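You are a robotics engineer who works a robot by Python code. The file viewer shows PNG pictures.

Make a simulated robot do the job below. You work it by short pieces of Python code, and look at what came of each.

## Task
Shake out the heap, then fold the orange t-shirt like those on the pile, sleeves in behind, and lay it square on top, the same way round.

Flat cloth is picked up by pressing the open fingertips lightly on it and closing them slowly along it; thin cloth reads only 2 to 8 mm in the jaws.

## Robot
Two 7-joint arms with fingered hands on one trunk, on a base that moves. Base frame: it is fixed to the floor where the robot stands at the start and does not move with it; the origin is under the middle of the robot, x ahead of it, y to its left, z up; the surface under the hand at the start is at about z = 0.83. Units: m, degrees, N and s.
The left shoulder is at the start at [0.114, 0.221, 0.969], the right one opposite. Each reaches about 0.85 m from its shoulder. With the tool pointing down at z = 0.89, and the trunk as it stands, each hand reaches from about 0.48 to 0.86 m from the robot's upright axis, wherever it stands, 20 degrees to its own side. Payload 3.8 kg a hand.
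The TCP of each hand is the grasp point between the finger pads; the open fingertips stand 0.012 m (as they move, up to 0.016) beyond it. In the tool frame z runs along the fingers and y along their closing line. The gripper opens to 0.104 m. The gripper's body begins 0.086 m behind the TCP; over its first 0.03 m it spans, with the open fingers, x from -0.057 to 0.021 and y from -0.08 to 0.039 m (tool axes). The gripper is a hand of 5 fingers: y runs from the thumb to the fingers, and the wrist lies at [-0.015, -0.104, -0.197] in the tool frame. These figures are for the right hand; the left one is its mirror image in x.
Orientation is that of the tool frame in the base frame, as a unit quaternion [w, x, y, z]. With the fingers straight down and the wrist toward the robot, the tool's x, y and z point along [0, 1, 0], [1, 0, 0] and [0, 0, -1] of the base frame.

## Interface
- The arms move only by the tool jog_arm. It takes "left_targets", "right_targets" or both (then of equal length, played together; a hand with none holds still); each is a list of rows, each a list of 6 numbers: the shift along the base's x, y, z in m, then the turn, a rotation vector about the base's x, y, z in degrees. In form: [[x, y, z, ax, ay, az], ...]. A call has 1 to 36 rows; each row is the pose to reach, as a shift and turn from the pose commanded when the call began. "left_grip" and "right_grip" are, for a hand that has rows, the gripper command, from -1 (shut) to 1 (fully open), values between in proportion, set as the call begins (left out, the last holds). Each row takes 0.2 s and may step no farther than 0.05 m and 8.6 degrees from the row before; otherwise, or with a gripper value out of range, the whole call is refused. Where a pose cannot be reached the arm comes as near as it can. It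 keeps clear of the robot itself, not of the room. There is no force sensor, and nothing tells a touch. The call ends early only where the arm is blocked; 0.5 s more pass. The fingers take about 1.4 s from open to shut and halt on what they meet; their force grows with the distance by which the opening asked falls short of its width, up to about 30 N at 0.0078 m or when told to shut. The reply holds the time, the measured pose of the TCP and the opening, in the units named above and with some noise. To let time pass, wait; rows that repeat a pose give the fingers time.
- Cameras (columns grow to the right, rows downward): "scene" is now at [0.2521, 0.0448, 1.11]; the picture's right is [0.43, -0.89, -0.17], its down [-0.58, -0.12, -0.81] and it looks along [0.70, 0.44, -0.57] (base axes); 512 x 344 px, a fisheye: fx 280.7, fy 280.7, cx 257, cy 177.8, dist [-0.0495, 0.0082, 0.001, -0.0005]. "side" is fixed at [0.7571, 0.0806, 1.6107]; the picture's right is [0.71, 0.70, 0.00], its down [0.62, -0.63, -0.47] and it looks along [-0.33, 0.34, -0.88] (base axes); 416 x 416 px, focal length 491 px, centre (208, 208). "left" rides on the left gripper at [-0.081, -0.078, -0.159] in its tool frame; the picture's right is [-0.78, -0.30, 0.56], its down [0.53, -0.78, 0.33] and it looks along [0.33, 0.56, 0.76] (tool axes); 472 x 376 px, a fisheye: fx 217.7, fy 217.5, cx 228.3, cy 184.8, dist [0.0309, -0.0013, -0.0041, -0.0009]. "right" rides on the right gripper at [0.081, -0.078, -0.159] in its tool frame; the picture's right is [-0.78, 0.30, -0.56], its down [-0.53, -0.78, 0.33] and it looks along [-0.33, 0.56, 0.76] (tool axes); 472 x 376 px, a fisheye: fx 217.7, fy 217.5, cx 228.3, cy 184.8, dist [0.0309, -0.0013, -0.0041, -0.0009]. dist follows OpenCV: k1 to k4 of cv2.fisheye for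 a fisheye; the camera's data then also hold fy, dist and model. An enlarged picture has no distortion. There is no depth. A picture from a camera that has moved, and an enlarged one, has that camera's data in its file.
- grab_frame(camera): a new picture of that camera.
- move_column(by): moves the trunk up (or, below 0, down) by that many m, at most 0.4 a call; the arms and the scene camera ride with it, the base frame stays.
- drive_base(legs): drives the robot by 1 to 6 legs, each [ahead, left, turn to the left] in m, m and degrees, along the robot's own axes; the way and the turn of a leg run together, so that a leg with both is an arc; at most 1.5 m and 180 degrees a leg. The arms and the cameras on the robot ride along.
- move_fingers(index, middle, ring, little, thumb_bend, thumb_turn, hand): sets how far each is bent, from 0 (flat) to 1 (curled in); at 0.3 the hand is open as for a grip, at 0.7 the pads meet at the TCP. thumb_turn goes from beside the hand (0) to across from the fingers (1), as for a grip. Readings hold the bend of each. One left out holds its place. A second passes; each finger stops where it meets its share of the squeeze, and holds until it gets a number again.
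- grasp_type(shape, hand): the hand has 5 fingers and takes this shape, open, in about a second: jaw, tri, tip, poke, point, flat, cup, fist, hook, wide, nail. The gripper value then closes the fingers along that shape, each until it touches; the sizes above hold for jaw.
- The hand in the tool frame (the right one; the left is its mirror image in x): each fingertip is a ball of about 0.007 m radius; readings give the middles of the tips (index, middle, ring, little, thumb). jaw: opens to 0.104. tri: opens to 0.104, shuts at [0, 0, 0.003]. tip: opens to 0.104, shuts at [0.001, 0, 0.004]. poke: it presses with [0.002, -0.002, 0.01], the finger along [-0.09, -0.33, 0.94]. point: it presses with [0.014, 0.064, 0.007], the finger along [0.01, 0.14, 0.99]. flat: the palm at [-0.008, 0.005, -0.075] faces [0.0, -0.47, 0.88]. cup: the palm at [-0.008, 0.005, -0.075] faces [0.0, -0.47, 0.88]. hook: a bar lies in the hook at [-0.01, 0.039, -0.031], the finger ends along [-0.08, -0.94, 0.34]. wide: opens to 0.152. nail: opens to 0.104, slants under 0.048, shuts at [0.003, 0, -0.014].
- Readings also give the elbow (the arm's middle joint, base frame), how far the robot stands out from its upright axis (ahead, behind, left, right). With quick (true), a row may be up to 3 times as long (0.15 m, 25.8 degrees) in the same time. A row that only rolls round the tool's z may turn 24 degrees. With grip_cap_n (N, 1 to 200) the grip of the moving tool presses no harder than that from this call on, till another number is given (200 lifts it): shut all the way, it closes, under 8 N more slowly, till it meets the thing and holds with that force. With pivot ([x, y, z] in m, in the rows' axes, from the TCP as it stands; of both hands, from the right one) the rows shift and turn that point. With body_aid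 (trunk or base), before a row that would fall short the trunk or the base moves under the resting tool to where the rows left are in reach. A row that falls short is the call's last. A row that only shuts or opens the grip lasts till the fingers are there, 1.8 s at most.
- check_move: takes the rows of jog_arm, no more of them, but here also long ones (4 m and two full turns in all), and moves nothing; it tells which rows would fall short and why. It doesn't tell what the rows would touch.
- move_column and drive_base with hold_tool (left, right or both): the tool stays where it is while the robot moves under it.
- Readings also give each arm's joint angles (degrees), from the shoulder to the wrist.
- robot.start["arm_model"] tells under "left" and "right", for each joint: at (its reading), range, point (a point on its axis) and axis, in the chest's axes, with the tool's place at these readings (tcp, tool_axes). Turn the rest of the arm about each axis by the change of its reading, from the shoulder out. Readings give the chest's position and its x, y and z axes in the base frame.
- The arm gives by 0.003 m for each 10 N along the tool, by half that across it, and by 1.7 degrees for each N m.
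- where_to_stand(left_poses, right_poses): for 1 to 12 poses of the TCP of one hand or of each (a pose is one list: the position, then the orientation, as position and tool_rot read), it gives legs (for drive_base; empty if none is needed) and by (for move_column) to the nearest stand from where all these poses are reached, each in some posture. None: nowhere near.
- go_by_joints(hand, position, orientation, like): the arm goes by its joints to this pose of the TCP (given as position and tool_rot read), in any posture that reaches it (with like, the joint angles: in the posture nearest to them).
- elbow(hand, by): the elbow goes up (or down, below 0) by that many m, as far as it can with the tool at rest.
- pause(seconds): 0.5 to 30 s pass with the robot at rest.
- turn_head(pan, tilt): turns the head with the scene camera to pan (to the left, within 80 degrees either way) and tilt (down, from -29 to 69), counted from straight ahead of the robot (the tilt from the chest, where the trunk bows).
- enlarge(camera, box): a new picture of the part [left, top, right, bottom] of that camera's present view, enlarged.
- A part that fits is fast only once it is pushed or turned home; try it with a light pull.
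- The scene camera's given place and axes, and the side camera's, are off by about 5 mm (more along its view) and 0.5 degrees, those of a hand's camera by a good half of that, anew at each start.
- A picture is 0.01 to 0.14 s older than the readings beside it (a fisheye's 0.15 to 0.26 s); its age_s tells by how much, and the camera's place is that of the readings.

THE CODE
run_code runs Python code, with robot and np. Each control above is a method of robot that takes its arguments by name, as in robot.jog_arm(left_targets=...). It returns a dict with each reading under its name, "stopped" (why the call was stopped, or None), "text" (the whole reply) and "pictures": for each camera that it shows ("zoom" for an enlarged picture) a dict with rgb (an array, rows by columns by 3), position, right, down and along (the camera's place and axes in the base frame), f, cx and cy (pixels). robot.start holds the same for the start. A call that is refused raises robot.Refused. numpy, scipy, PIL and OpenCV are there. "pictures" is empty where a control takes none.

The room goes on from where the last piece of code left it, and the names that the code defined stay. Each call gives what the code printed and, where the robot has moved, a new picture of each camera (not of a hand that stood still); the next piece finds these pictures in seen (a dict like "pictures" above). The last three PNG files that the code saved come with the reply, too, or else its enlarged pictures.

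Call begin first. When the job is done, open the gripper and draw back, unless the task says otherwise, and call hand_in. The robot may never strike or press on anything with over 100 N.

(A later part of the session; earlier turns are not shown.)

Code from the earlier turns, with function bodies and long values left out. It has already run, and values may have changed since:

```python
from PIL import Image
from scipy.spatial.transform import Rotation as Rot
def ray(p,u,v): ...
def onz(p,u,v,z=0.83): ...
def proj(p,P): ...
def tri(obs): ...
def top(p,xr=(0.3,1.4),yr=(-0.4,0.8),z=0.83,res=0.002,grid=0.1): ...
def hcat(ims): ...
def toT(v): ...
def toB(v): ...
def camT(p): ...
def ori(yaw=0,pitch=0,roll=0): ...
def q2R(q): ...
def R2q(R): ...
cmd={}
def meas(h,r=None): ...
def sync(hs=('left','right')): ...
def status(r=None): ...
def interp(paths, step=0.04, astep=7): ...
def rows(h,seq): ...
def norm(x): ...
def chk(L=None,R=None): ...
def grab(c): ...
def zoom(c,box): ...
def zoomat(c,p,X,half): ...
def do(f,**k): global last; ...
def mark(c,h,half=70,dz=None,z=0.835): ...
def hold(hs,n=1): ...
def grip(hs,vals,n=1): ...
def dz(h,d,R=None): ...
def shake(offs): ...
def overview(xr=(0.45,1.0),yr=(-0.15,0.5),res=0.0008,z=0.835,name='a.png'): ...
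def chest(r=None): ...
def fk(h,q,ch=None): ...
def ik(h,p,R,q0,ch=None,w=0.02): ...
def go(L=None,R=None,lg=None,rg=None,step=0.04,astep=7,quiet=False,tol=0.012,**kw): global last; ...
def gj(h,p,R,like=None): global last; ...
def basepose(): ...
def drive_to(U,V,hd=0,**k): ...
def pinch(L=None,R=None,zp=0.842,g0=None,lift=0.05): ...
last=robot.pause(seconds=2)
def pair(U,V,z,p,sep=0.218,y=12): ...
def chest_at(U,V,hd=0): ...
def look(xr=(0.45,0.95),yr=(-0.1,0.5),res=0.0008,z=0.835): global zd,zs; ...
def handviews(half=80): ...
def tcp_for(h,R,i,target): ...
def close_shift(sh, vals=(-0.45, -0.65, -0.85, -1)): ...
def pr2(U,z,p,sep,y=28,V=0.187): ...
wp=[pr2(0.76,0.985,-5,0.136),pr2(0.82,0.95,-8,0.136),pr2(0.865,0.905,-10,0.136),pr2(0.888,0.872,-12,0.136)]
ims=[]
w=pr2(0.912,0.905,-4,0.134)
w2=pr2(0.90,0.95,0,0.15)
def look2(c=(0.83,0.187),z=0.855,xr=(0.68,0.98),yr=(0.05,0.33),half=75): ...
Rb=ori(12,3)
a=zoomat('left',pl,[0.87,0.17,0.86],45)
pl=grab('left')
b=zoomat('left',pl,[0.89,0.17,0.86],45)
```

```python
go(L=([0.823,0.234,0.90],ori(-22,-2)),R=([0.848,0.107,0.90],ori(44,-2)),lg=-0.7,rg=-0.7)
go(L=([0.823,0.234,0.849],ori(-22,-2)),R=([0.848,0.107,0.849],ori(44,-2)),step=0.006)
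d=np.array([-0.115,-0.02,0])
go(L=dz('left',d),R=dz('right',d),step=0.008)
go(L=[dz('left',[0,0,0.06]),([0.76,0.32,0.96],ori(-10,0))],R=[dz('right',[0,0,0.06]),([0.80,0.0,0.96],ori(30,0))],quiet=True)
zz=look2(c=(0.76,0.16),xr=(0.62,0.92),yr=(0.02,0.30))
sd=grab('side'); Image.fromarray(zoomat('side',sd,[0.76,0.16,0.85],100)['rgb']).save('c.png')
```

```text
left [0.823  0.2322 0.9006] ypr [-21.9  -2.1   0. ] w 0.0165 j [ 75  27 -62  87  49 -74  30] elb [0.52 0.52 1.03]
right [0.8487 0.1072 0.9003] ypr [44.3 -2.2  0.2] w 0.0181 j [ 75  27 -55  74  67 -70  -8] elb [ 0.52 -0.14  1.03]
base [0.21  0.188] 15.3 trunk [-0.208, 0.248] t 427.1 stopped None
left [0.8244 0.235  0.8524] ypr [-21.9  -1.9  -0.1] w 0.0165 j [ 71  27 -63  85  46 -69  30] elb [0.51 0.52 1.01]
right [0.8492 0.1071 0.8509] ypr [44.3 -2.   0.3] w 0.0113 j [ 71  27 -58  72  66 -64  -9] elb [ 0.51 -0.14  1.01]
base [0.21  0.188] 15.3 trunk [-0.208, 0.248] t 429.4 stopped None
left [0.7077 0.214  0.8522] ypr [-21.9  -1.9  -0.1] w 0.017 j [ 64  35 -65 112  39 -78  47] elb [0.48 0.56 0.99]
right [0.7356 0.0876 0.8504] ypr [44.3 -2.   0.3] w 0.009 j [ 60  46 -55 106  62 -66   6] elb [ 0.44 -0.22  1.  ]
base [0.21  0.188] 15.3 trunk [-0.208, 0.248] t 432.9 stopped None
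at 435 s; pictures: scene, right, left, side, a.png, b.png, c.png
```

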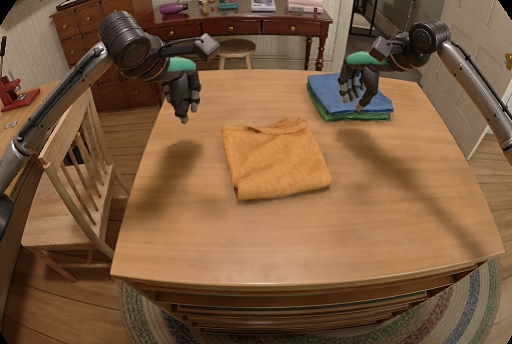

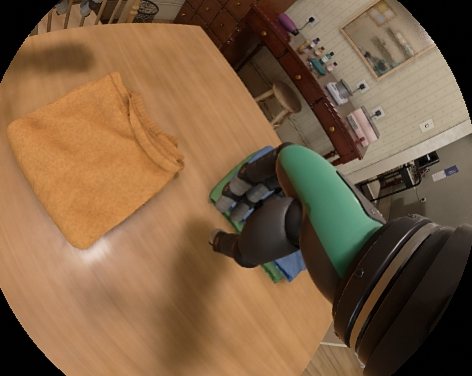

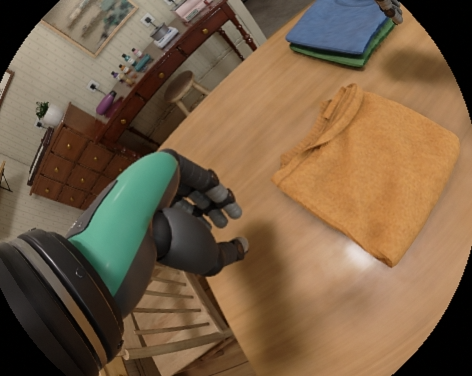

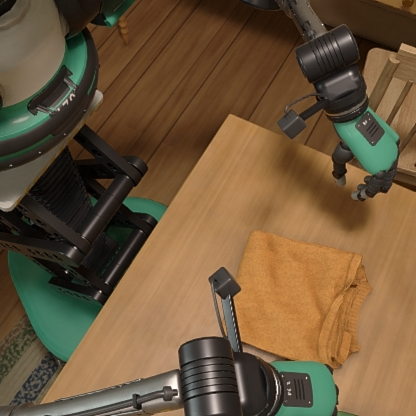

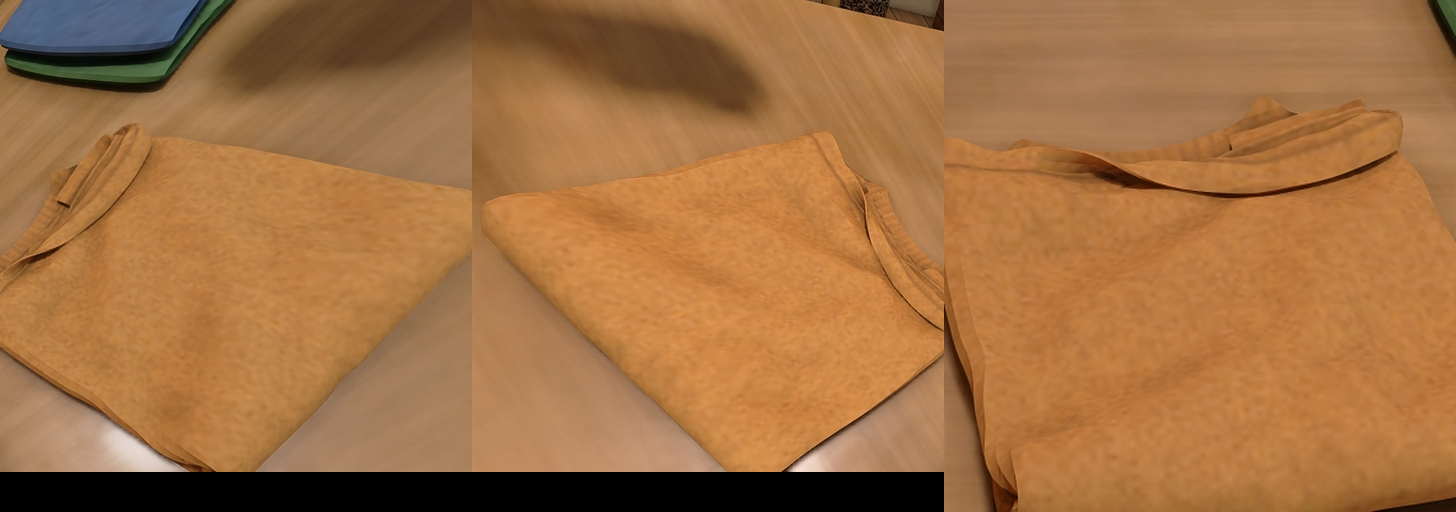

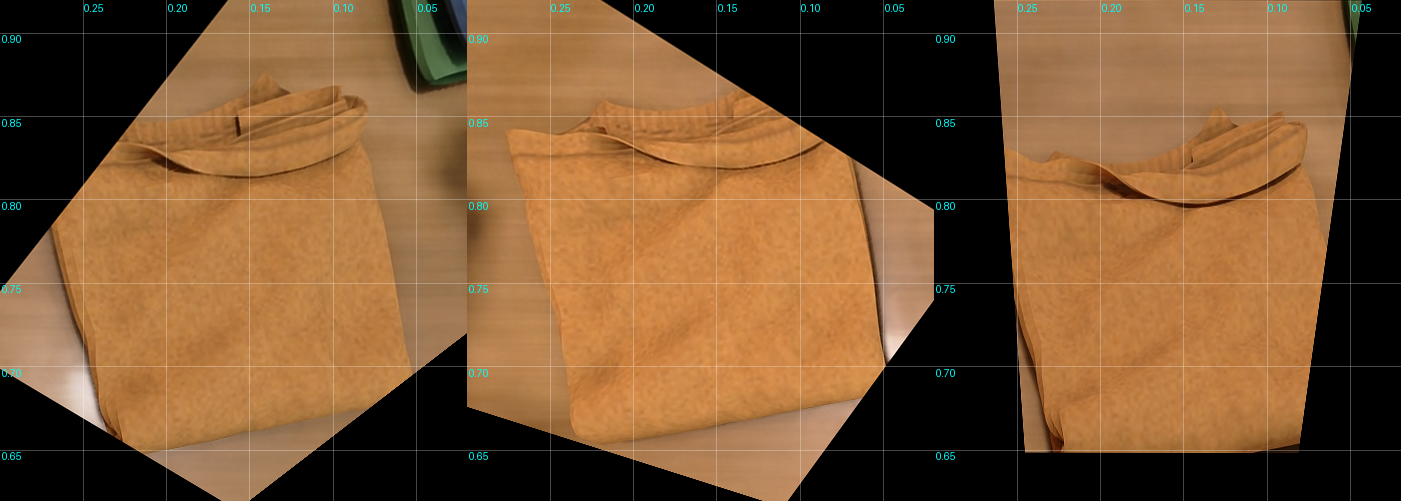

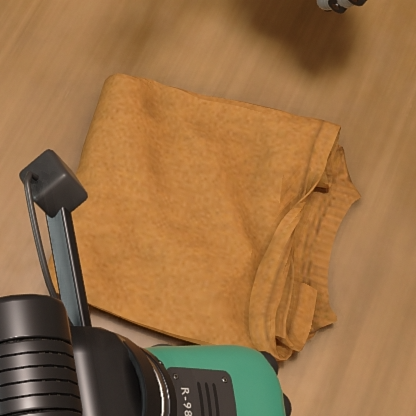

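```python
go(L=([0.76,0.25,1.05],ori(-20,5)),R=([0.76,-0.05,1.05],ori(20,5)),quiet=True)
drive_to(0.21,-0.02,0)
go(L=([0.95,0.10,0.98],ori(-15,0)),R=([0.95,-0.22,0.98],ori(15,0)))
X=[0.99,-0.06,0.86]
pl=grab('left'); A=zoomat('left',pl,X,95); pr=grab('right'); B=zoomat('right',pr,X,95)
hcat([Image.fromarray(x['rgb']) for x in(A,B)]).save('a.png')
for z,n in((0.855,'b.png'),(0.865,'c.png')):
    hcat([top(x,(0.84,1.13),(-0.21,0.09),z,0.0005,0.02) for x in (A,B)]).save(n)
```

```text
left [0.7616 0.0479 1.0493] ypr [-19.4   5.1  -0.1] w 0.0142 j [ 82  34 -52 108  54 -89  39] elb [0.51 0.35 1.07]
right [ 0.7668 -0.2533  1.0483] ypr [20.5  5.  -0. ] w 0.0172 j [ 73  60 -40 109  71 -80  19] elb [ 0.42 -0.48  1.08]
base [ 0.211 -0.018] 16.1 trunk [-0.209, 0.247] t 438.1 stopped None
left [0.9507 0.1007 0.9795] ypr [-14.9   0.2   0.2] w 0.0142 j [ 90  14 -54  47  52 -70  10] elb [0.55 0.25 1.1 ]
right [ 0.9484 -0.2171  0.9803] ypr [14.9  0.2  0.3] w 0.0172 j [ 87  24 -50  51  56 -71   3] elb [ 0.54 -0.33  1.09]
base [ 0.211 -0.018] 16.1 trunk [-0.209, 0.247] t 440.7 stopped None
at 441 s; pictures: scene, right, left, side, a.png, b.png, c.png
```

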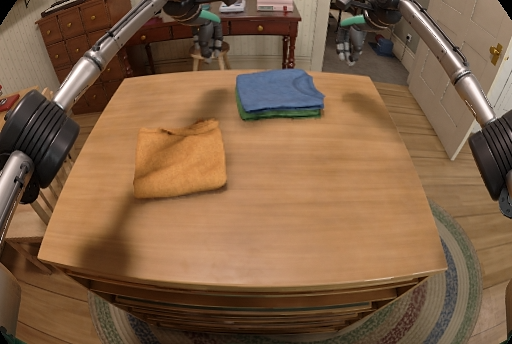

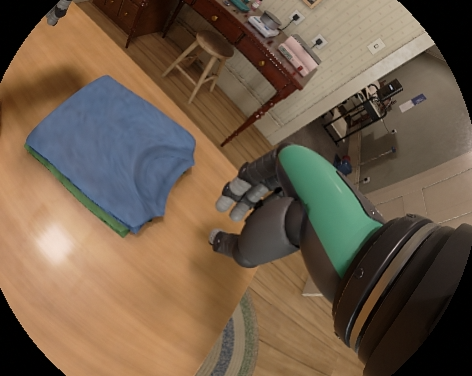

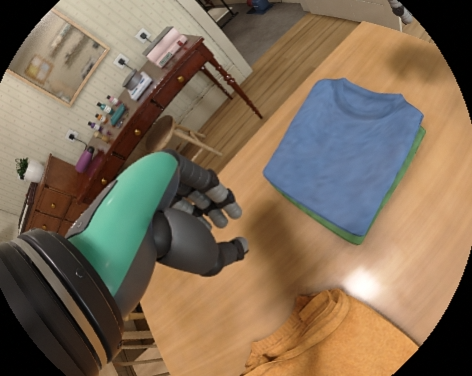

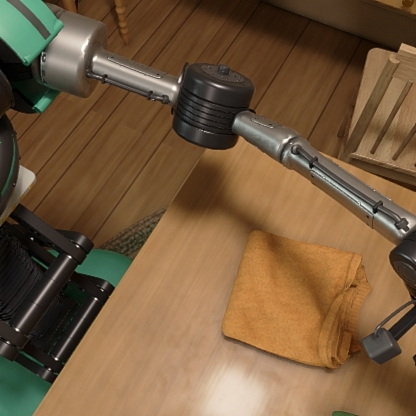

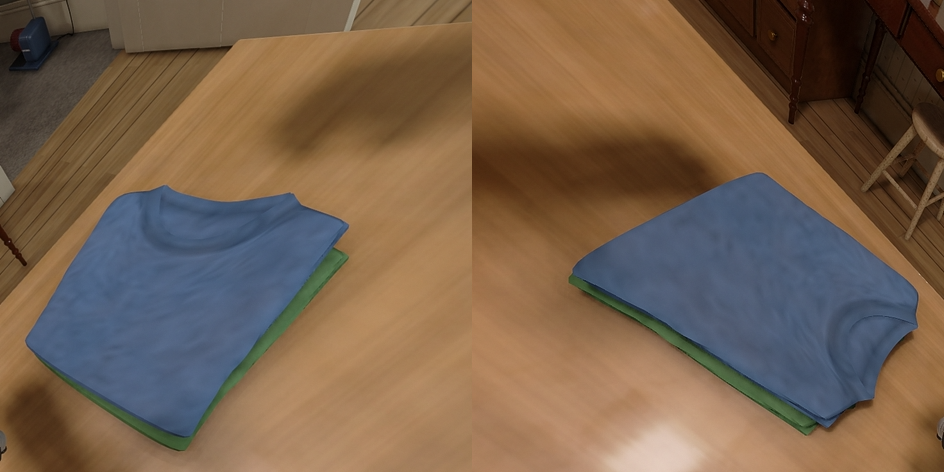

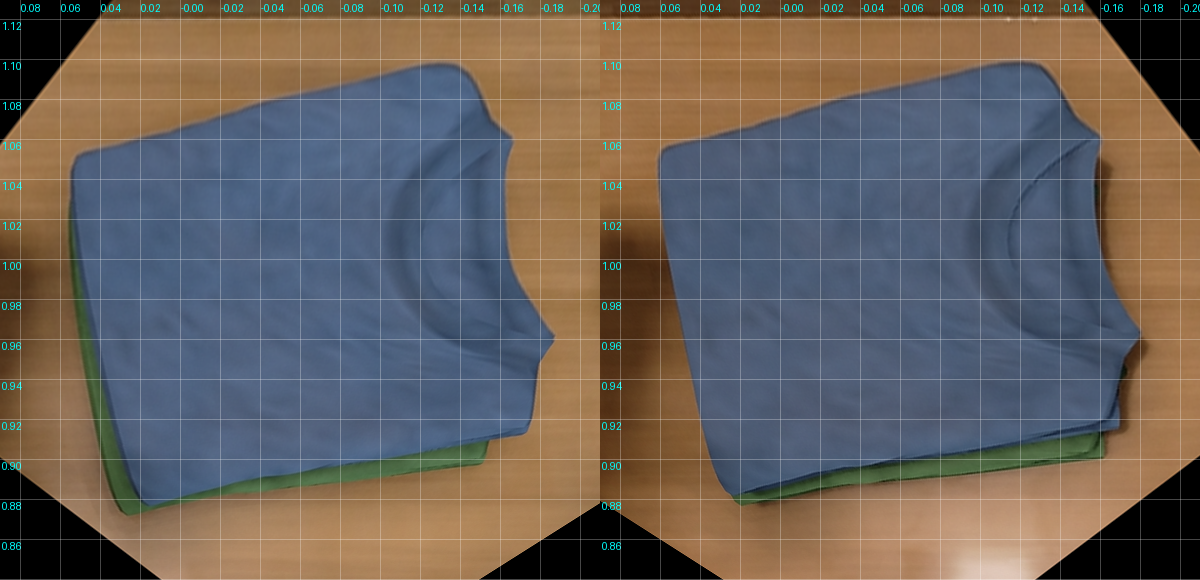

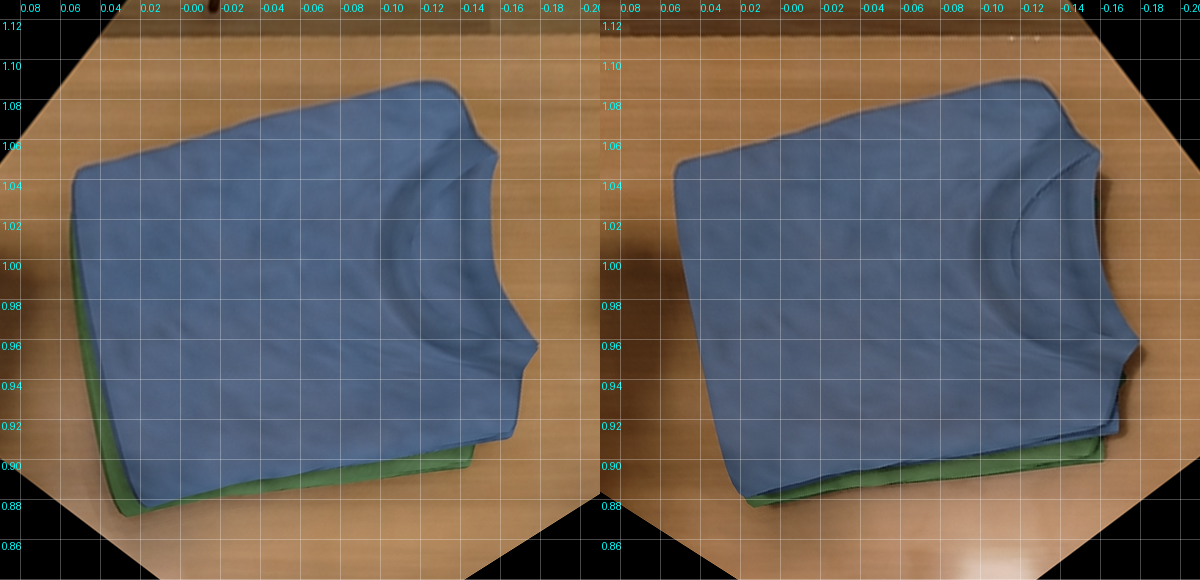

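```python
PN=np.array([1.005,-0.169]); PF=np.array([0.9625,0.04])
go(L=([0.76,0.10,1.05],ori(-20,5)),R=([0.76,-0.2,1.05],ori(20,5)),quiet=True)
drive_to(0.17,0.05,9)
N=np.array([0.865,0.18]); an=11; av=np.array([np.cos(np.radians(an)),np.sin(np.radians(an))]); lv=np.array([-av[1],av[0]])
def pk(s,t,z): return np.r_[N+s*av+t*lv,z]
Lp=[(pk(-0.05,0.1,0.98),ori(an-30,0)),(pk(-0.018,0.062,0.895),ori(an-30,-6))]; Rp=[(pk(-0.05,-0.1,0.98),ori(an+30,0)),(pk(-0.018,-0.062,0.895),ori(an+30,-6))]
c=chk(L=Lp+[(pk(-0.018,0.062,0.8445),ori(an-30,-6))],R=Rp+[(pk(-0.018,-0.062,0.8445),ori(an+30,-6))])
go(L=Lp,R=Rp,lg=0.1,rg=0.1)
hcat([mark('left','left',60,z=0.84),mark('right','right',60,z=0.84)]).save('a.png')
ims=[]
for h in('left','right'):
    p=grab(h); ims.append(top(zoomat(h,p,pk(-0.02,0,0.845),100),(0.76,0.92),(0.05,0.31),0.843,0.0004,0.02))
hcat(ims).save('b.png')
```

```text
left [0.6881 0.2495 1.0509] ypr [-11.3   5.   -0.2] w 0.0142 j [ 80  42 -48 110  59 -87  34] elb [0.38 0.49 1.07]
right [ 0.7352 -0.048   1.0506] ypr [28.8  5.1 -0.3] w 0.0172 j [ 76  54 -43 112  66 -83  26] elb [ 0.47 -0.35  1.07]
base [0.162 0.052] 24.5 trunk [-0.209, 0.248] t 444.6 stopped None
every row is in reach
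left fingertips at the last pose, as now bent (base frame): [[0.757, 0.448, 0.837], [0.757, 0.465, 0.837], [0.759, 0.481, 0.841], [0.763, 0.497, 0.853], [0.726, 0.456, 0.841]]
right fingertips at the last pose, as now bent (base frame): [[0.799, 0.359, 0.838], [0.813, 0.35, 0.839], [0.828, 0.341, 0.842], [0.841, 0.336, 0.854], [0.787, 0.33, 0.843]]
left [0.8377 0.2376 0.8915] ypr [-19.3  -5.9  -0.1] w 0.0579 j [ 81  15 -56  54  57 -70   2] elb [0.45 0.37 1.05]
right [0.8615 0.1164 0.8946] ypr [41.1 -6.   0.1] w 0.055 j [ 83   9 -57  46  58 -68  -2] elb [ 0.54 -0.14  1.07]
base [0.162 0.052] 24.5 trunk [-0.209, 0.248] t 447.2 stopped None
at 447 s; pictures: scene, right, left, side, a.png, b.png
```

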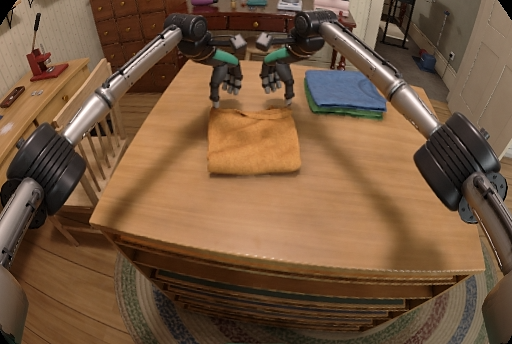

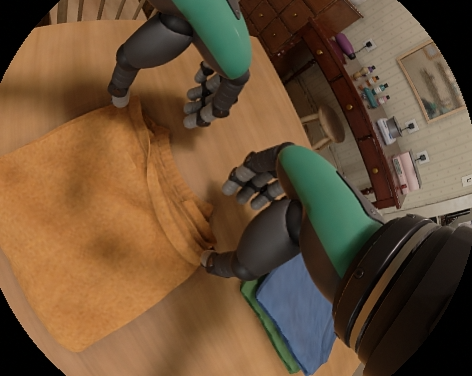

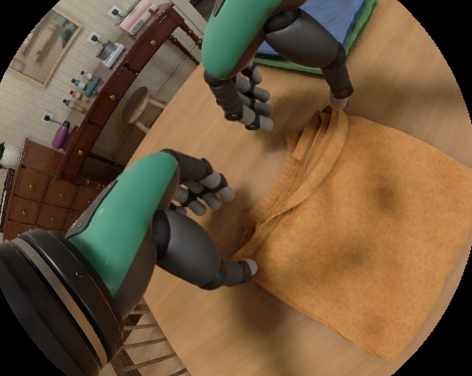

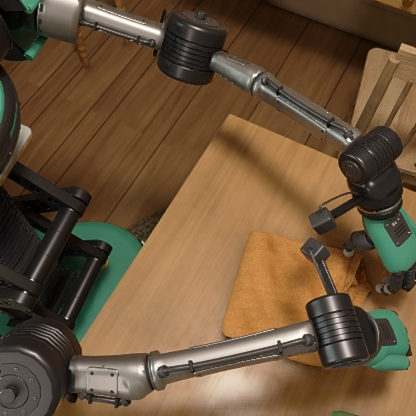

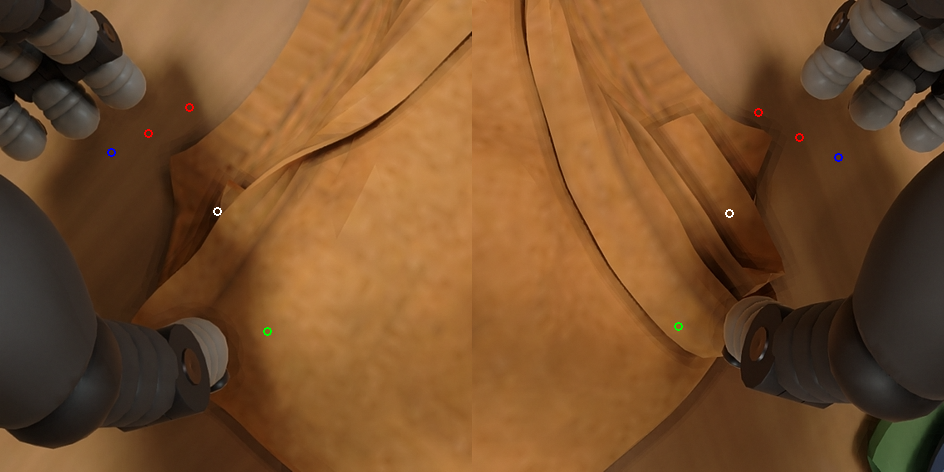

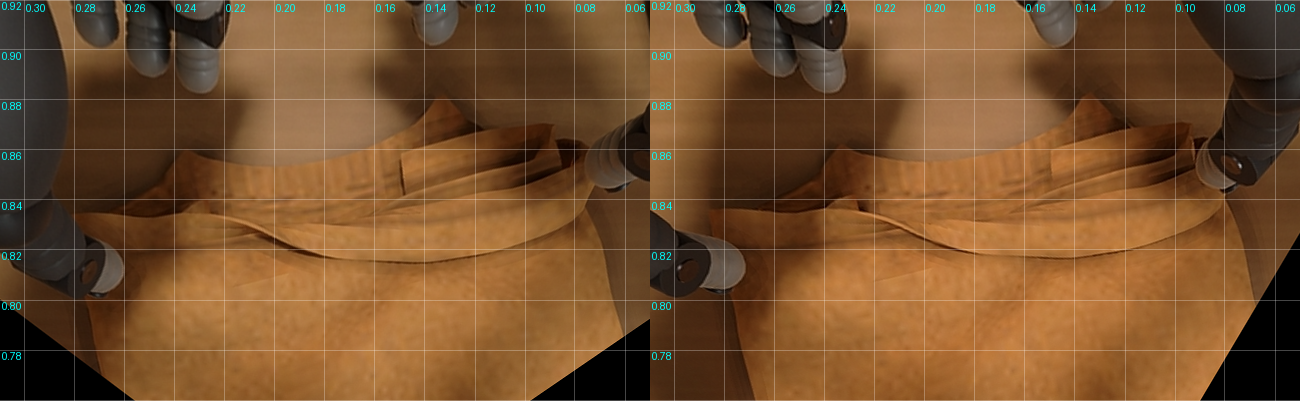

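```python
go(L=([*pk(-0.024,0.064,0)[:2],0.875],ori(an-29,-6)),R=([*pk(-0.021,-0.060,0)[:2],0.875],ori(an+29,-6)),lg=0.2,rg=0.27,quiet=True)
go(L=(pk(-0.024,0.064,0.844),ori(an-29,-6)),R=(pk(-0.021,-0.060,0.844),ori(an+29,-6)),step=0.005)
def tipsz():
    for h in('left','right'):
        p,R=meas(h); t=R.apply(np.array(last[h+'_fingertips']))+p; print(h,np.round(t[[0,1,2,4],2]-0.007,4),last[h+'_grip_width'])
tipsz()
sl=np.r_[-0.016*av+0.006*lv,-0.003]; sr=np.r_[-0.016*av-0.006*lv,-0.003]
vals=(0.0,-0.22,-0.44,-0.66,-0.85,-1)
for g in vals:
    go(L=dz('left',sl/6),R=dz('right',sr/6),lg=g,rg=g,quiet=True); tipsz()
grip(['left','right'],[-1]); print(last['left_bend'],last['right_bend'])
go(L=dz('left',np.r_[-0.008*av,0.06]),R=dz('right',np.r_[-0.008*av,0.06]),step=0.008)
handviews()
sd=grab('side'); Image.fromarray(zoomat('side',sd,[0.8,0.17,0.87],100)['rgb']).save('c.png')
```

```text
left [0.8319 0.2392 0.8462] ypr [-18.1  -5.7   0.4] w 0.0615 j [ 77  16 -59  55  56 -65   4] elb [0.44 0.38 1.03]
right [0.8559 0.1171 0.8447] ypr [40.2 -5.8  0. ] w 0.0648 j [ 78   9 -58  46  56 -64  -1] elb [ 0.53 -0.14  1.04]
base [0.162 0.052] 24.5 trunk [-0.209, 0.248] t 449.9 stopped None
left [0.8316 0.8318 0.8364 0.8407] 0.0615
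right [0.8298 0.8308 0.834  0.8384] 0.0648
left [0.8315 0.8314 0.8335 0.8385] 0.045
right [0.831  0.8321 0.8357 0.8394] 0.0576
left [0.8324 0.8317 0.8352 0.8367] 0.0369
right [0.8319 0.8313 0.8346 0.8382] 0.0252
left [0.8314 0.8306 0.8352 0.8375] 0.034
right [0.8302 0.8296 0.8344 0.8361] 0.0283
left [0.8319 0.8319 0.8346 0.8362] 0.0141
right [0.8305 0.8325 0.8342 0.8366] 0.0192
left [0.8314 0.8317 0.8363 0.8361] 0.0104
right [0.8301 0.8321 0.8342 0.8351] 0.0109
left [0.8313 0.8312 0.8362 0.8365] 0.0082
right [0.8322 0.8329 0.8352 0.8358] 0.0082
{'left': 0.0059, 'right': 0.0064}
[0.64, 0.69, 0.71, 0.71, 0.67, 1.0] [0.64, 0.67, 0.7, 0.71, 0.68, 1.0]
left [0.8084 0.2397 0.8994] ypr [-18.1  -6.2   0.1] w 0.0057 j [ 78  22 -57  67  56 -73   9] elb [0.44 0.4  1.04]
right [0.8342 0.1058 0.9005] ypr [40.2 -6.  -0. ] w 0.005 j [ 80  16 -58  61  58 -72   6] elb [ 0.54 -0.17  1.05]
base [0.162 0.052] 24.5 trunk [-0.209, 0.248] t 457.8 stopped None
at 459 s; pictures: scene, right, left, side, a.png, c.png
```

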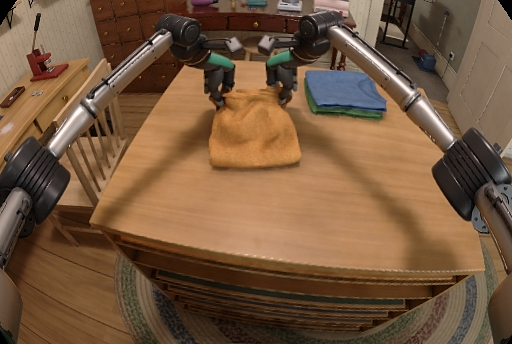

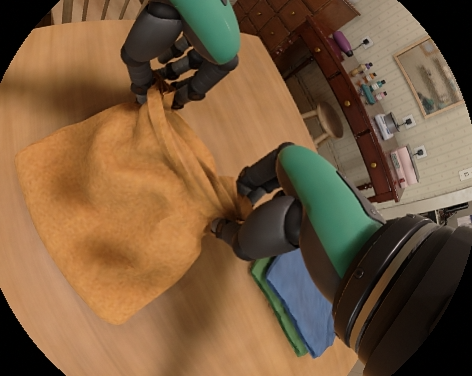

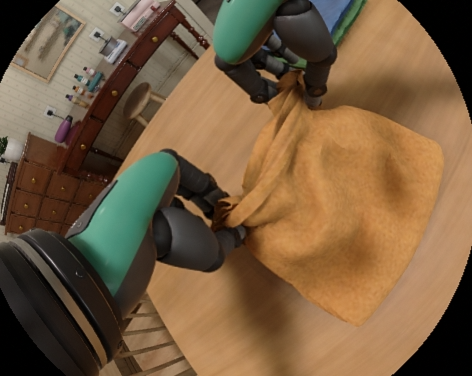

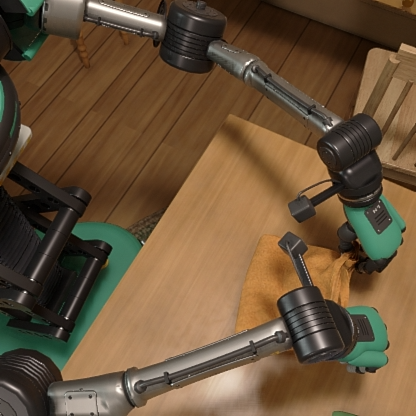

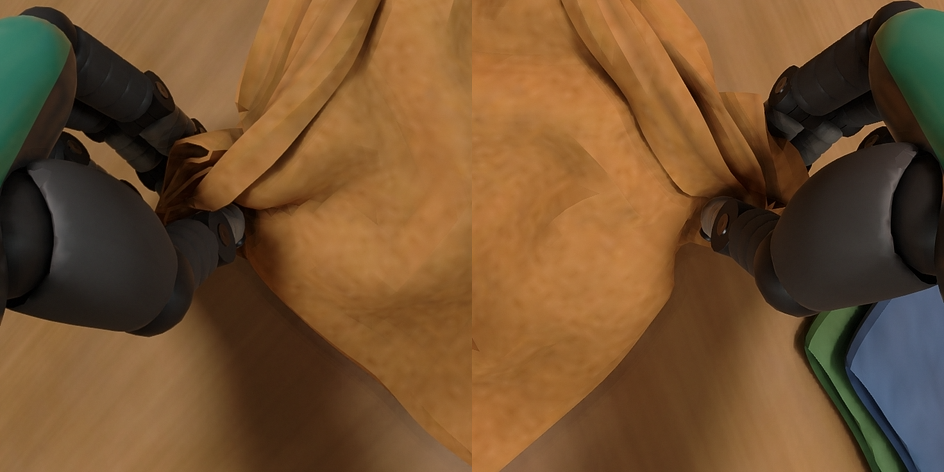

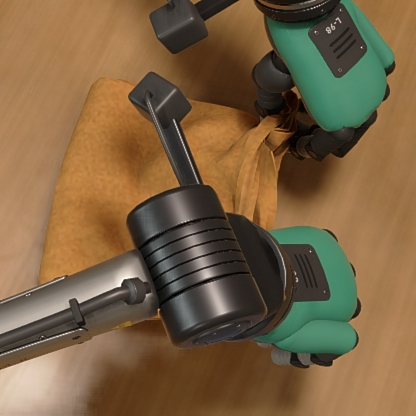

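```python
def prk(s,z,p,sep=0.138,y=29): return (pk(s,0.002+sep/2,z),ori(an-y,p)),(pk(s,0.002-sep/2,z),ori(an+y,p))
wp=[prk(-0.085,0.96,0),prk(-0.13,1.01,5),prk(-0.16,1.06,10),prk(-0.16,1.13,12)]
go(L=[w[0] for w in wp],R=[w[1] for w in wp],step=0.015)
do('turn_head',pan=0,tilt=28)
ps=grab('scene'); a=zoomat('scene',ps,pk(-0.16,0,1.03),80)
sd=grab('side'); b=zoomat('side',sd,pk(-0.16,0,1.03),110)
hcat([Image.fromarray(x['rgb']) for x in(a,b)]).save('c.png')
```

```text
left [0.6971 0.219  1.1268] ypr [-18.2  11.8  -0.1] w 0.0056 j [ 86  37 -44 107  62 -87  29] elb [0.4  0.47 1.09]
right [0.722  0.0835 1.1293] ypr [40.1 11.8  0.3] w 0.0038 j [ 87  33 -45 104  62 -87  26] elb [ 0.53 -0.25  1.09]
base [0.162 0.052] 24.5 trunk [-0.209, 0.248] t 464.0 stopped None
left [0.6971 0.2189 1.1268] ypr [-18.2  11.8  -0.1] w 0.0056 j [ 86  37 -44 107  62 -87  29] elb [0.4  0.47 1.09]
right [0.7222 0.0834 1.1292] ypr [40.1 11.8  0.3] w 0.0038 j [ 87  33 -45 104  62 -87  26] elb [ 0.53 -0.25  1.09]
base [0.162 0.052] 24.5 trunk [-0.209, 0.248] t 465.3 stopped None
at 466 s; pictures: scene, right, left, side, c.png
```

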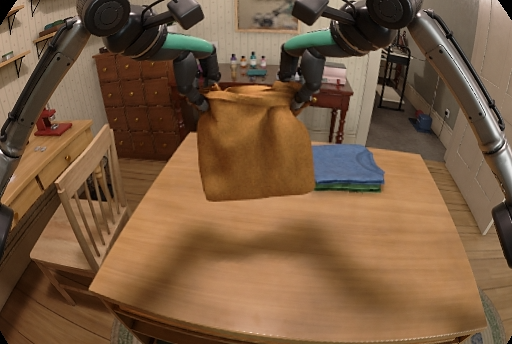

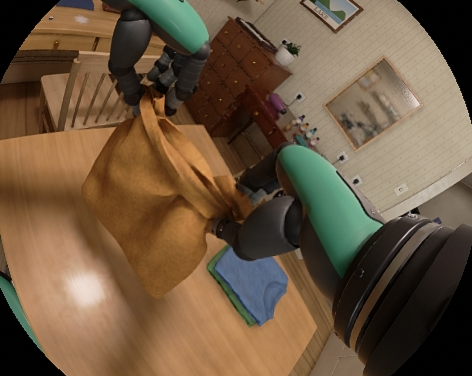

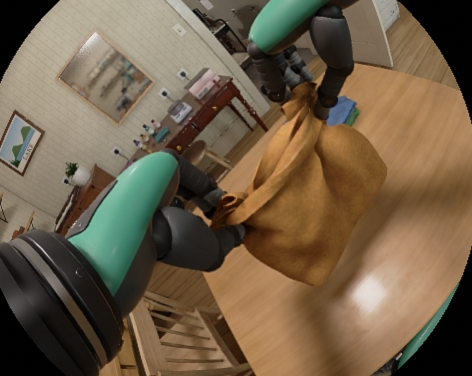

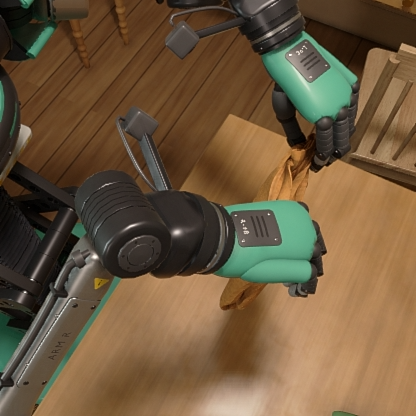

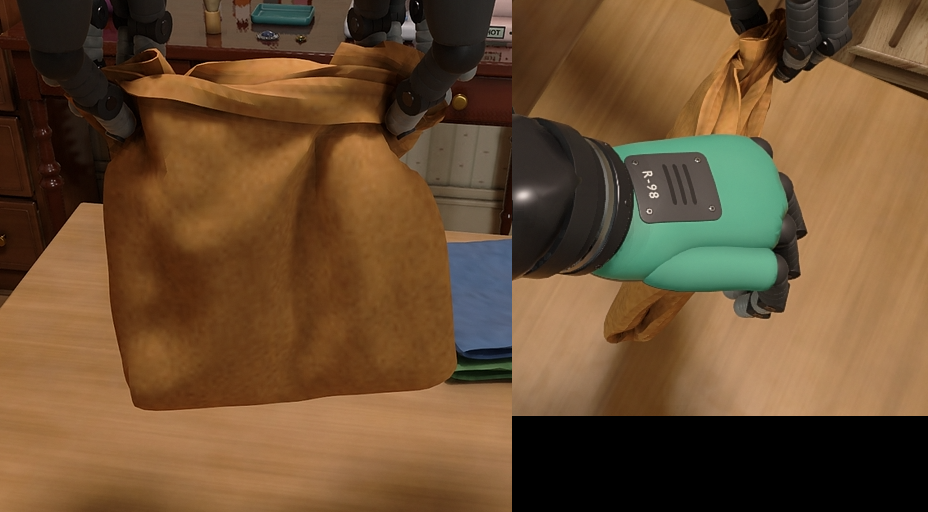

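```python
def drive_to(U,V,hd=0,**k):
    b=basepose(); dth=hd-b[2]; d=Rot.from_euler('z',-b[2]-dth/2,degrees=True).apply([U-b[0],V-b[1],0])
    h=np.radians(dth)/2
    if abs(h)>1e-4: d=d*h/np.sin(h)
    return do('drive_base',legs=[[float(d[0]),float(d[1]),float(dth)]],**k)
sync()
go(L=dz('left',np.r_[0.05*av,0]),R=dz('right',np.r_[0.05*av,0]),step=0.02,quiet=True)
drive_to(0.07,-0.25,0)
drive_to(0.6-0.53*0.7071,-0.25-0.53*0.7071,45)
print(last['stands out'])
do('turn_head',pan=-40,tilt=35)
ps=grab('scene'); top(ps,(-0.2,2.4),(-2.0,0.2),0.0,0.004,0.2).save('c.png')
```

```text
left [ 0.6733 -0.162   1.1273] ypr [-27.  12.  -0.] w 0.0056 j [ 88  33 -45  95  61 -84  22] elb [0.38 0.11 1.1 ]
right [ 0.6777 -0.2993  1.1295] ypr [31.5 11.7  0.3] w 0.0038 j [ 89  28 -47  92  61 -82  20] elb [ 0.4  -0.59  1.1 ]
base [ 0.072 -0.249] 15.9 trunk [-0.209, 0.247] t 469.9 stopped None
left [ 0.5935 -0.1451  1.128 ] ypr [17.1 11.9 -0. ] w 0.0057 j [ 88  33 -45  95  61 -84  22] elb [ 0.19 -0.15  1.09]
right [ 0.6926 -0.2409  1.1293] ypr [75.5 11.8  0.2] w 0.0037 j [ 89  28 -47  92  61 -82  20] elb [ 0.69 -0.64  1.1 ]
base [ 0.226 -0.627] 59.9 trunk [-0.209, 0.247] t 473.1 stopped None
[0.654, 0.377, 0.441, 0.421]
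left [ 0.5928 -0.1425  1.1276] ypr [17.1 12.   0. ] w 0.0057 j [ 88  33 -45  95  61 -84  22] elb [ 0.19 -0.15  1.09]
right [ 0.6917 -0.2392  1.1295] ypr [75.6 11.8  0.3] w 0.0037 j [ 89  28 -47  92  61 -82  20] elb [ 0.69 -0.64  1.1 ]
base [ 0.226 -0.627] 59.9 trunk [-0.209, 0.247] t 474.6 stopped None
at 475 s; pictures: scene, right, left, side, c.png
```

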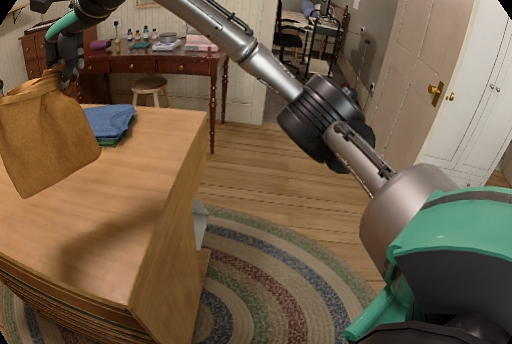

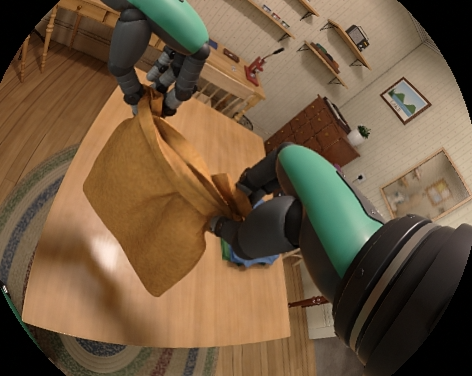

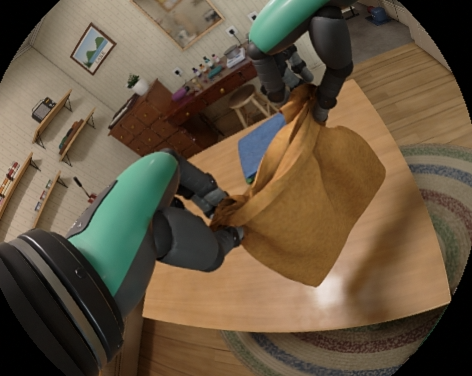

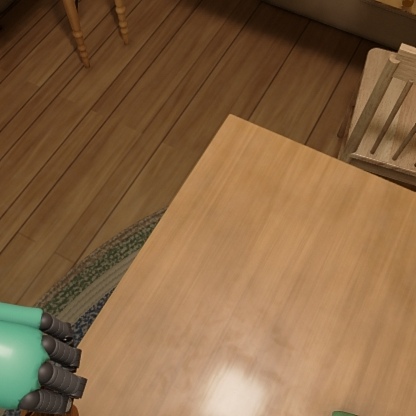

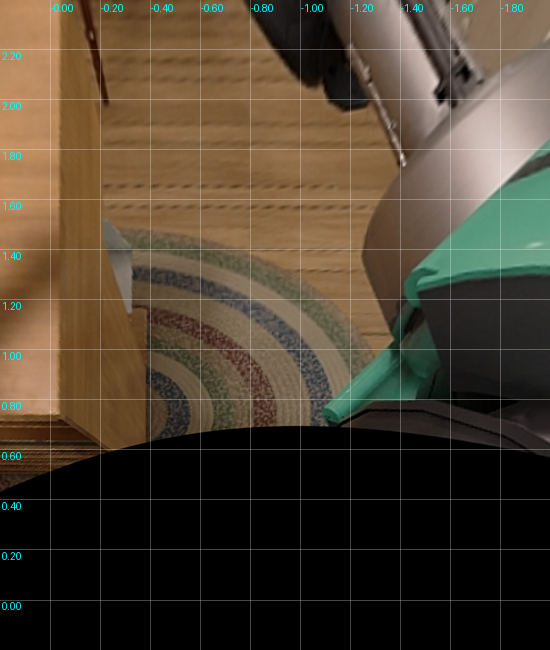

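```python
drive_to(0.62,-0.80,90)
do('turn_head',pan=-25,tilt=55)
```

```text
left [ 0.5276 -0.1937  1.1269] ypr [61.9 11.9 -0.3] w 0.0057 j [ 88  33 -45  95  61 -84  22] elb [ 0.25 -0.48  1.1 ]
right [ 0.6652 -0.1933  1.1293] ypr [120.5  11.7  -0. ] w 0.0034 j [ 89  28 -47  92  61 -82  20] elb [ 0.95 -0.48  1.1 ]
base [ 0.605 -0.795] 104.9 trunk [-0.209, 0.247] t 477.5 stopped None
left [ 0.5304 -0.194   1.1266] ypr [61.9 11.9 -0.2] w 0.0057 j [ 88  33 -45  95  61 -84  22] elb [ 0.25 -0.48  1.1 ]
right [ 0.6676 -0.1927  1.1298] ypr [1.204e+02 1.180e+01 1.000e-01] w 0.0034 j [ 89  28 -47  92  61 -82  20] elb [ 0.95 -0.48  1.1 ]
base [ 0.605 -0.795] 104.8 trunk [-0.209, 0.247] t 478.8 stopped None
at 479 s; pictures: scene, right, left, side
```

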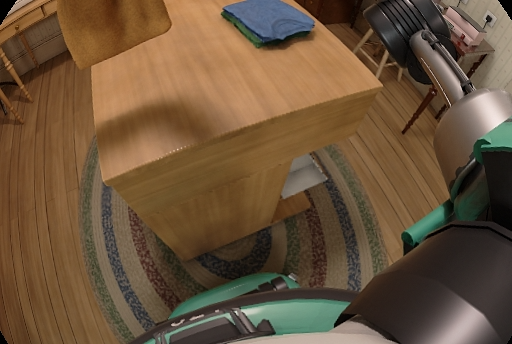

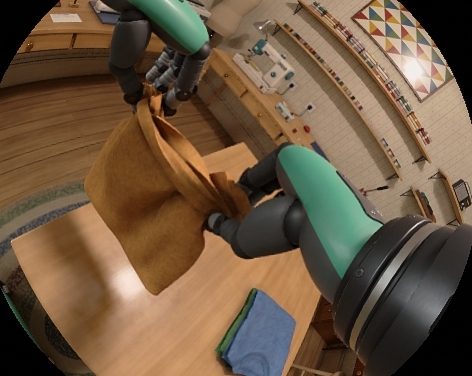

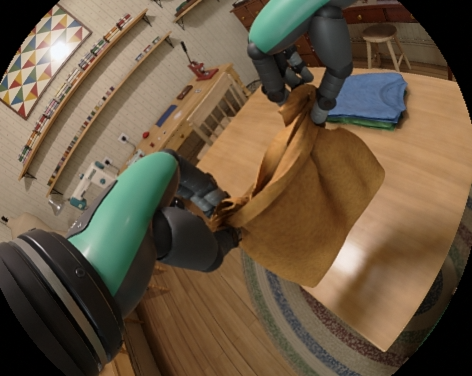

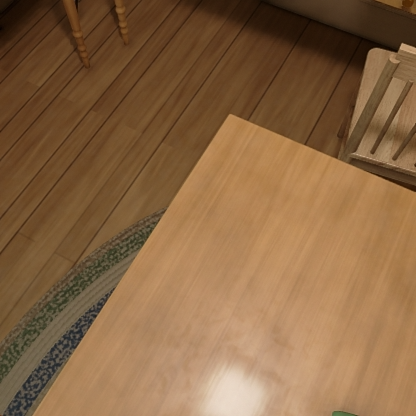

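```python
drive_to(1.10,-0.79,100)
drive_to(1.122,-0.745,101.5)
do('turn_head',pan=0,tilt=36)
pl=grab('left'); pr=grab('right')
cl,e1=tri([(pl,315,286),(pr,84,187)]); cr,e2=tri([(pl,385,175),(pr,157,294)]); print(cl,e1,cr,e2)
pa=(PN-PF)/np.linalg.norm(PN-PF); pv=-pa; plv=np.array([-pv[1],pv[0]]); pan=np.degrees(np.arctan2(pv[1],pv[0])); print(pan)
def pp(d,t,z): return np.r_[PN+d*pv+t*plv,z]   # d: from neck toward fold, t: robot's left
def topile(X): return np.round(np.r_[(X[:2]-PN)@pv,(X[:2]-PN)@plv,X[2]],4)
print('corners',topile(cl),topile(cr),'hands',topile(meas('left')[0]),topile(meas('right')[0]))
def ptop(p,dr=(-0.06,0.28),tr=(-0.15,0.15),z=0.865,res=0.0006):
    q=dict(p); M=np.array([[pv[0],pv[1],0],[plv[0],plv[1],0],[0,0,1]])
    q['position']=M@(np.array(p['position'])-np.r_[PN,0])
    for k in('right','down','along'): q[k]=M@np.array(p[k])
    return top(q,dr,tr,z,res,0.05)
ps=grab('scene')
hcat([ptop(x) for x in(pl,pr,ps)]).save('b.png')
```

```text
left [ 0.9187 -0.2142  1.1271] ypr [72.7 11.9 -0.2] w 0.0057 j [ 88  33 -45  95  61 -84  22] elb [ 0.69 -0.55  1.1 ]
right [ 1.0528 -0.1882  1.1301] ypr [130.9  11.9   0.3] w 0.0032 j [ 89  28 -47  92  61 -82  20] elb [ 1.39 -0.42  1.1 ]
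base [ 1.103 -0.796] 115.5 trunk [-0.209, 0.247] t 482.1 stopped None
left [ 0.921  -0.1666  1.126 ] ypr [74.3 11.9 -0.1] w 0.0047 j [ 88  33 -45  95  61 -84  22] elb [ 0.71 -0.51  1.1 ]
right [ 1.0555 -0.1361  1.1272] ypr [132.7  11.7   0.3] w 0.0029 j [ 89  28 -47  92  61 -82  20] elb [ 1.39 -0.36  1.1 ]
base [ 1.124 -0.739] 117.2 trunk [-0.209, 0.247] t 483.7 stopped None
left [ 0.9214 -0.1689  1.1272] ypr [74.3 11.9 -0.1] w 0.0047 j [ 88  33 -45  95  61 -84  22] elb [ 0.71 -0.51  1.1 ]
right [ 1.0547 -0.1374  1.1298] ypr [1.328e+02 1.180e+01 1.000e-01] w 0.0029 j [ 89  28 -47  92  61 -82  20] elb [ 1.4  -0.36  1.1 ]
base [ 1.124 -0.74 ] 117.2 trunk [-0.209, 0.247] t 485.1 stopped None
[ 0.92425341 -0.21598119  0.98540188] [array([-1.9, -1.6]), array([-2.1,  1. ])] [ 1.09110072 -0.18028775  1.00100744] [array([-3.3, -2.3]), array([-3.8,  2.3])]
101.49433204727643
corners [-0.0299  0.0885  0.9854] [-0.0282 -0.0821  1.001 ] hands [0.0167 0.0819 1.1272] [ 0.0211 -0.055   1.1298]
at 485 s; pictures: scene, right, left, side, b.png
```

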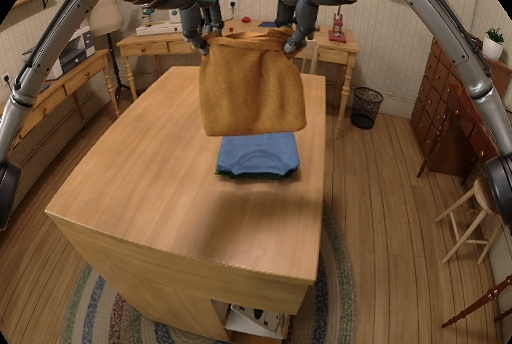

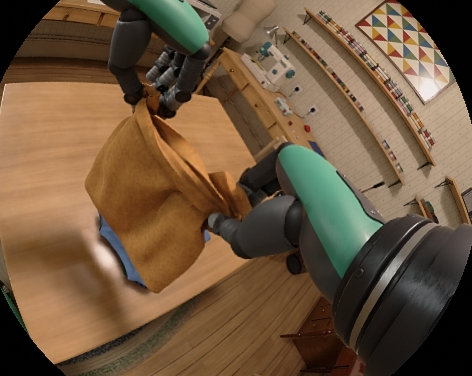

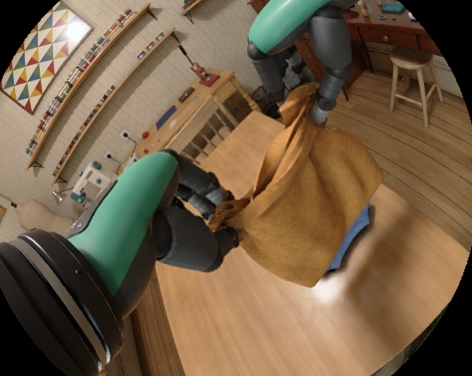

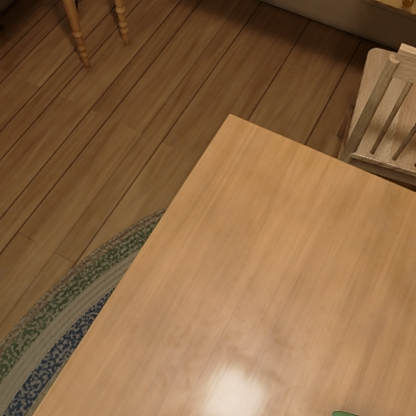

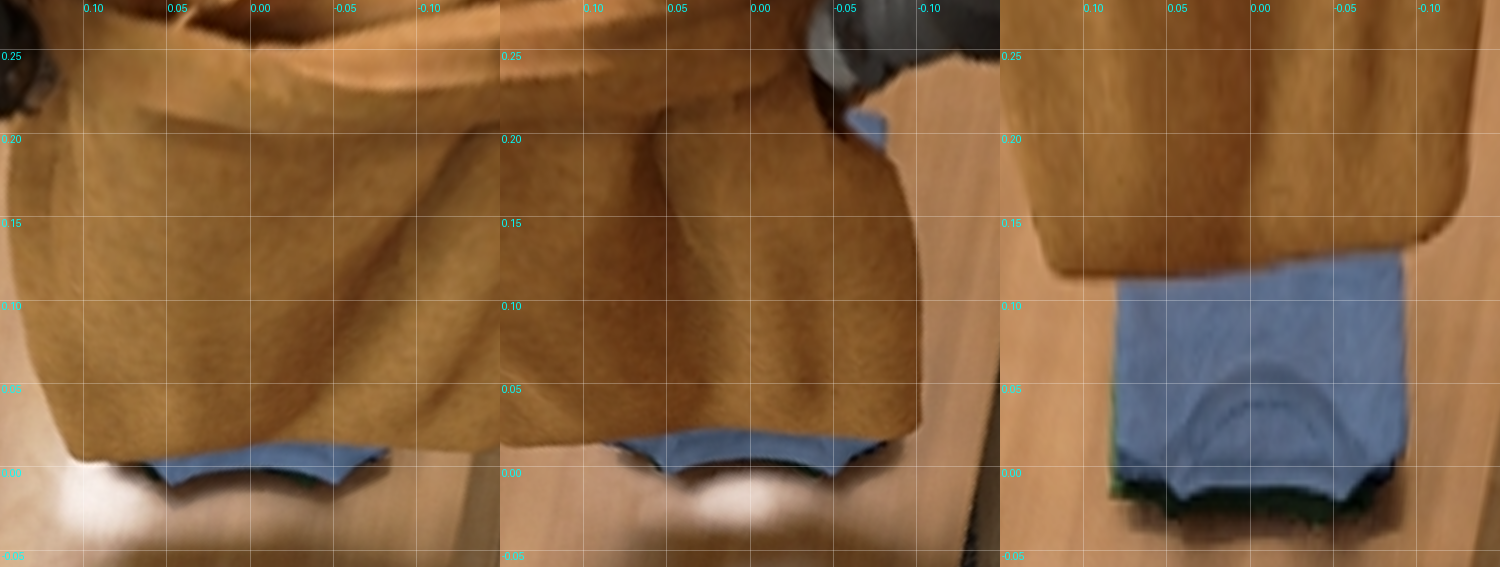

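```python
sync()
def prp(d,z,p,sep=0.138,t0=0.0,dd=0.0,dzr=0.0,y=29): return (pp(d-dd/2,t0+sep/2,z-dzr/2),ori(pan-y,p)),(pp(d+dd/2,t0-sep/2,z+dzr/2),ori(pan+y,p))
wp=[prp(0.10,1.10,25,dzr=-0.005),prp(0.19,1.05,36,dzr=-0.011,y=25)]
c=chk(L=[w[0] for w in wp],R=[w[1] for w in wp])
go(L=[w[0] for w in wp],R=[w[1] for w in wp],step=0.015,astep=3)
pl=grab('left'); pr=grab('right'); ps=grab('scene')
X=pp(0.17,0,0.93); A=zoomat('left',pl,X,100); B=zoomat('right',pr,X,100); C=zoomat('scene',ps,X,70)
hcat([Image.fromarray(x['rgb']) for x in(A,B,C)]).save('a.png')
```

```text
every row is in reach
left fingertips at the last pose, as now bent (base frame): [[0.871, 0.262, 1.06], [0.853, 0.259, 1.058], [0.838, 0.249, 1.058], [0.824, 0.243, 1.068], [0.866, 0.244, 1.053]]
right fingertips at the last pose, as now bent (base frame): [[0.976, 0.317, 1.048], [0.989, 0.324, 1.045], [1.004, 0.334, 1.046], [1.018, 0.342, 1.056], [0.987, 0.303, 1.041]]
left [0.8992 0.0061 1.0553] ypr [76.4 35.9 -0.2] w 0.0044 j [ 78  22 -46  68  47 -40   8] elb [ 0.76 -0.48  1.04]
right [1.0367 0.0312 1.0432] ypr [126.5  36.1  -0. ] w 0.0029 j [ 76  22 -46  68  45 -39  10] elb [ 1.36 -0.37  1.04]
base [ 1.124 -0.74 ] 117.2 trunk [-0.209, 0.247] t 489.0 stopped None
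at 490 s; pictures: scene, right, left, side, a.png
```

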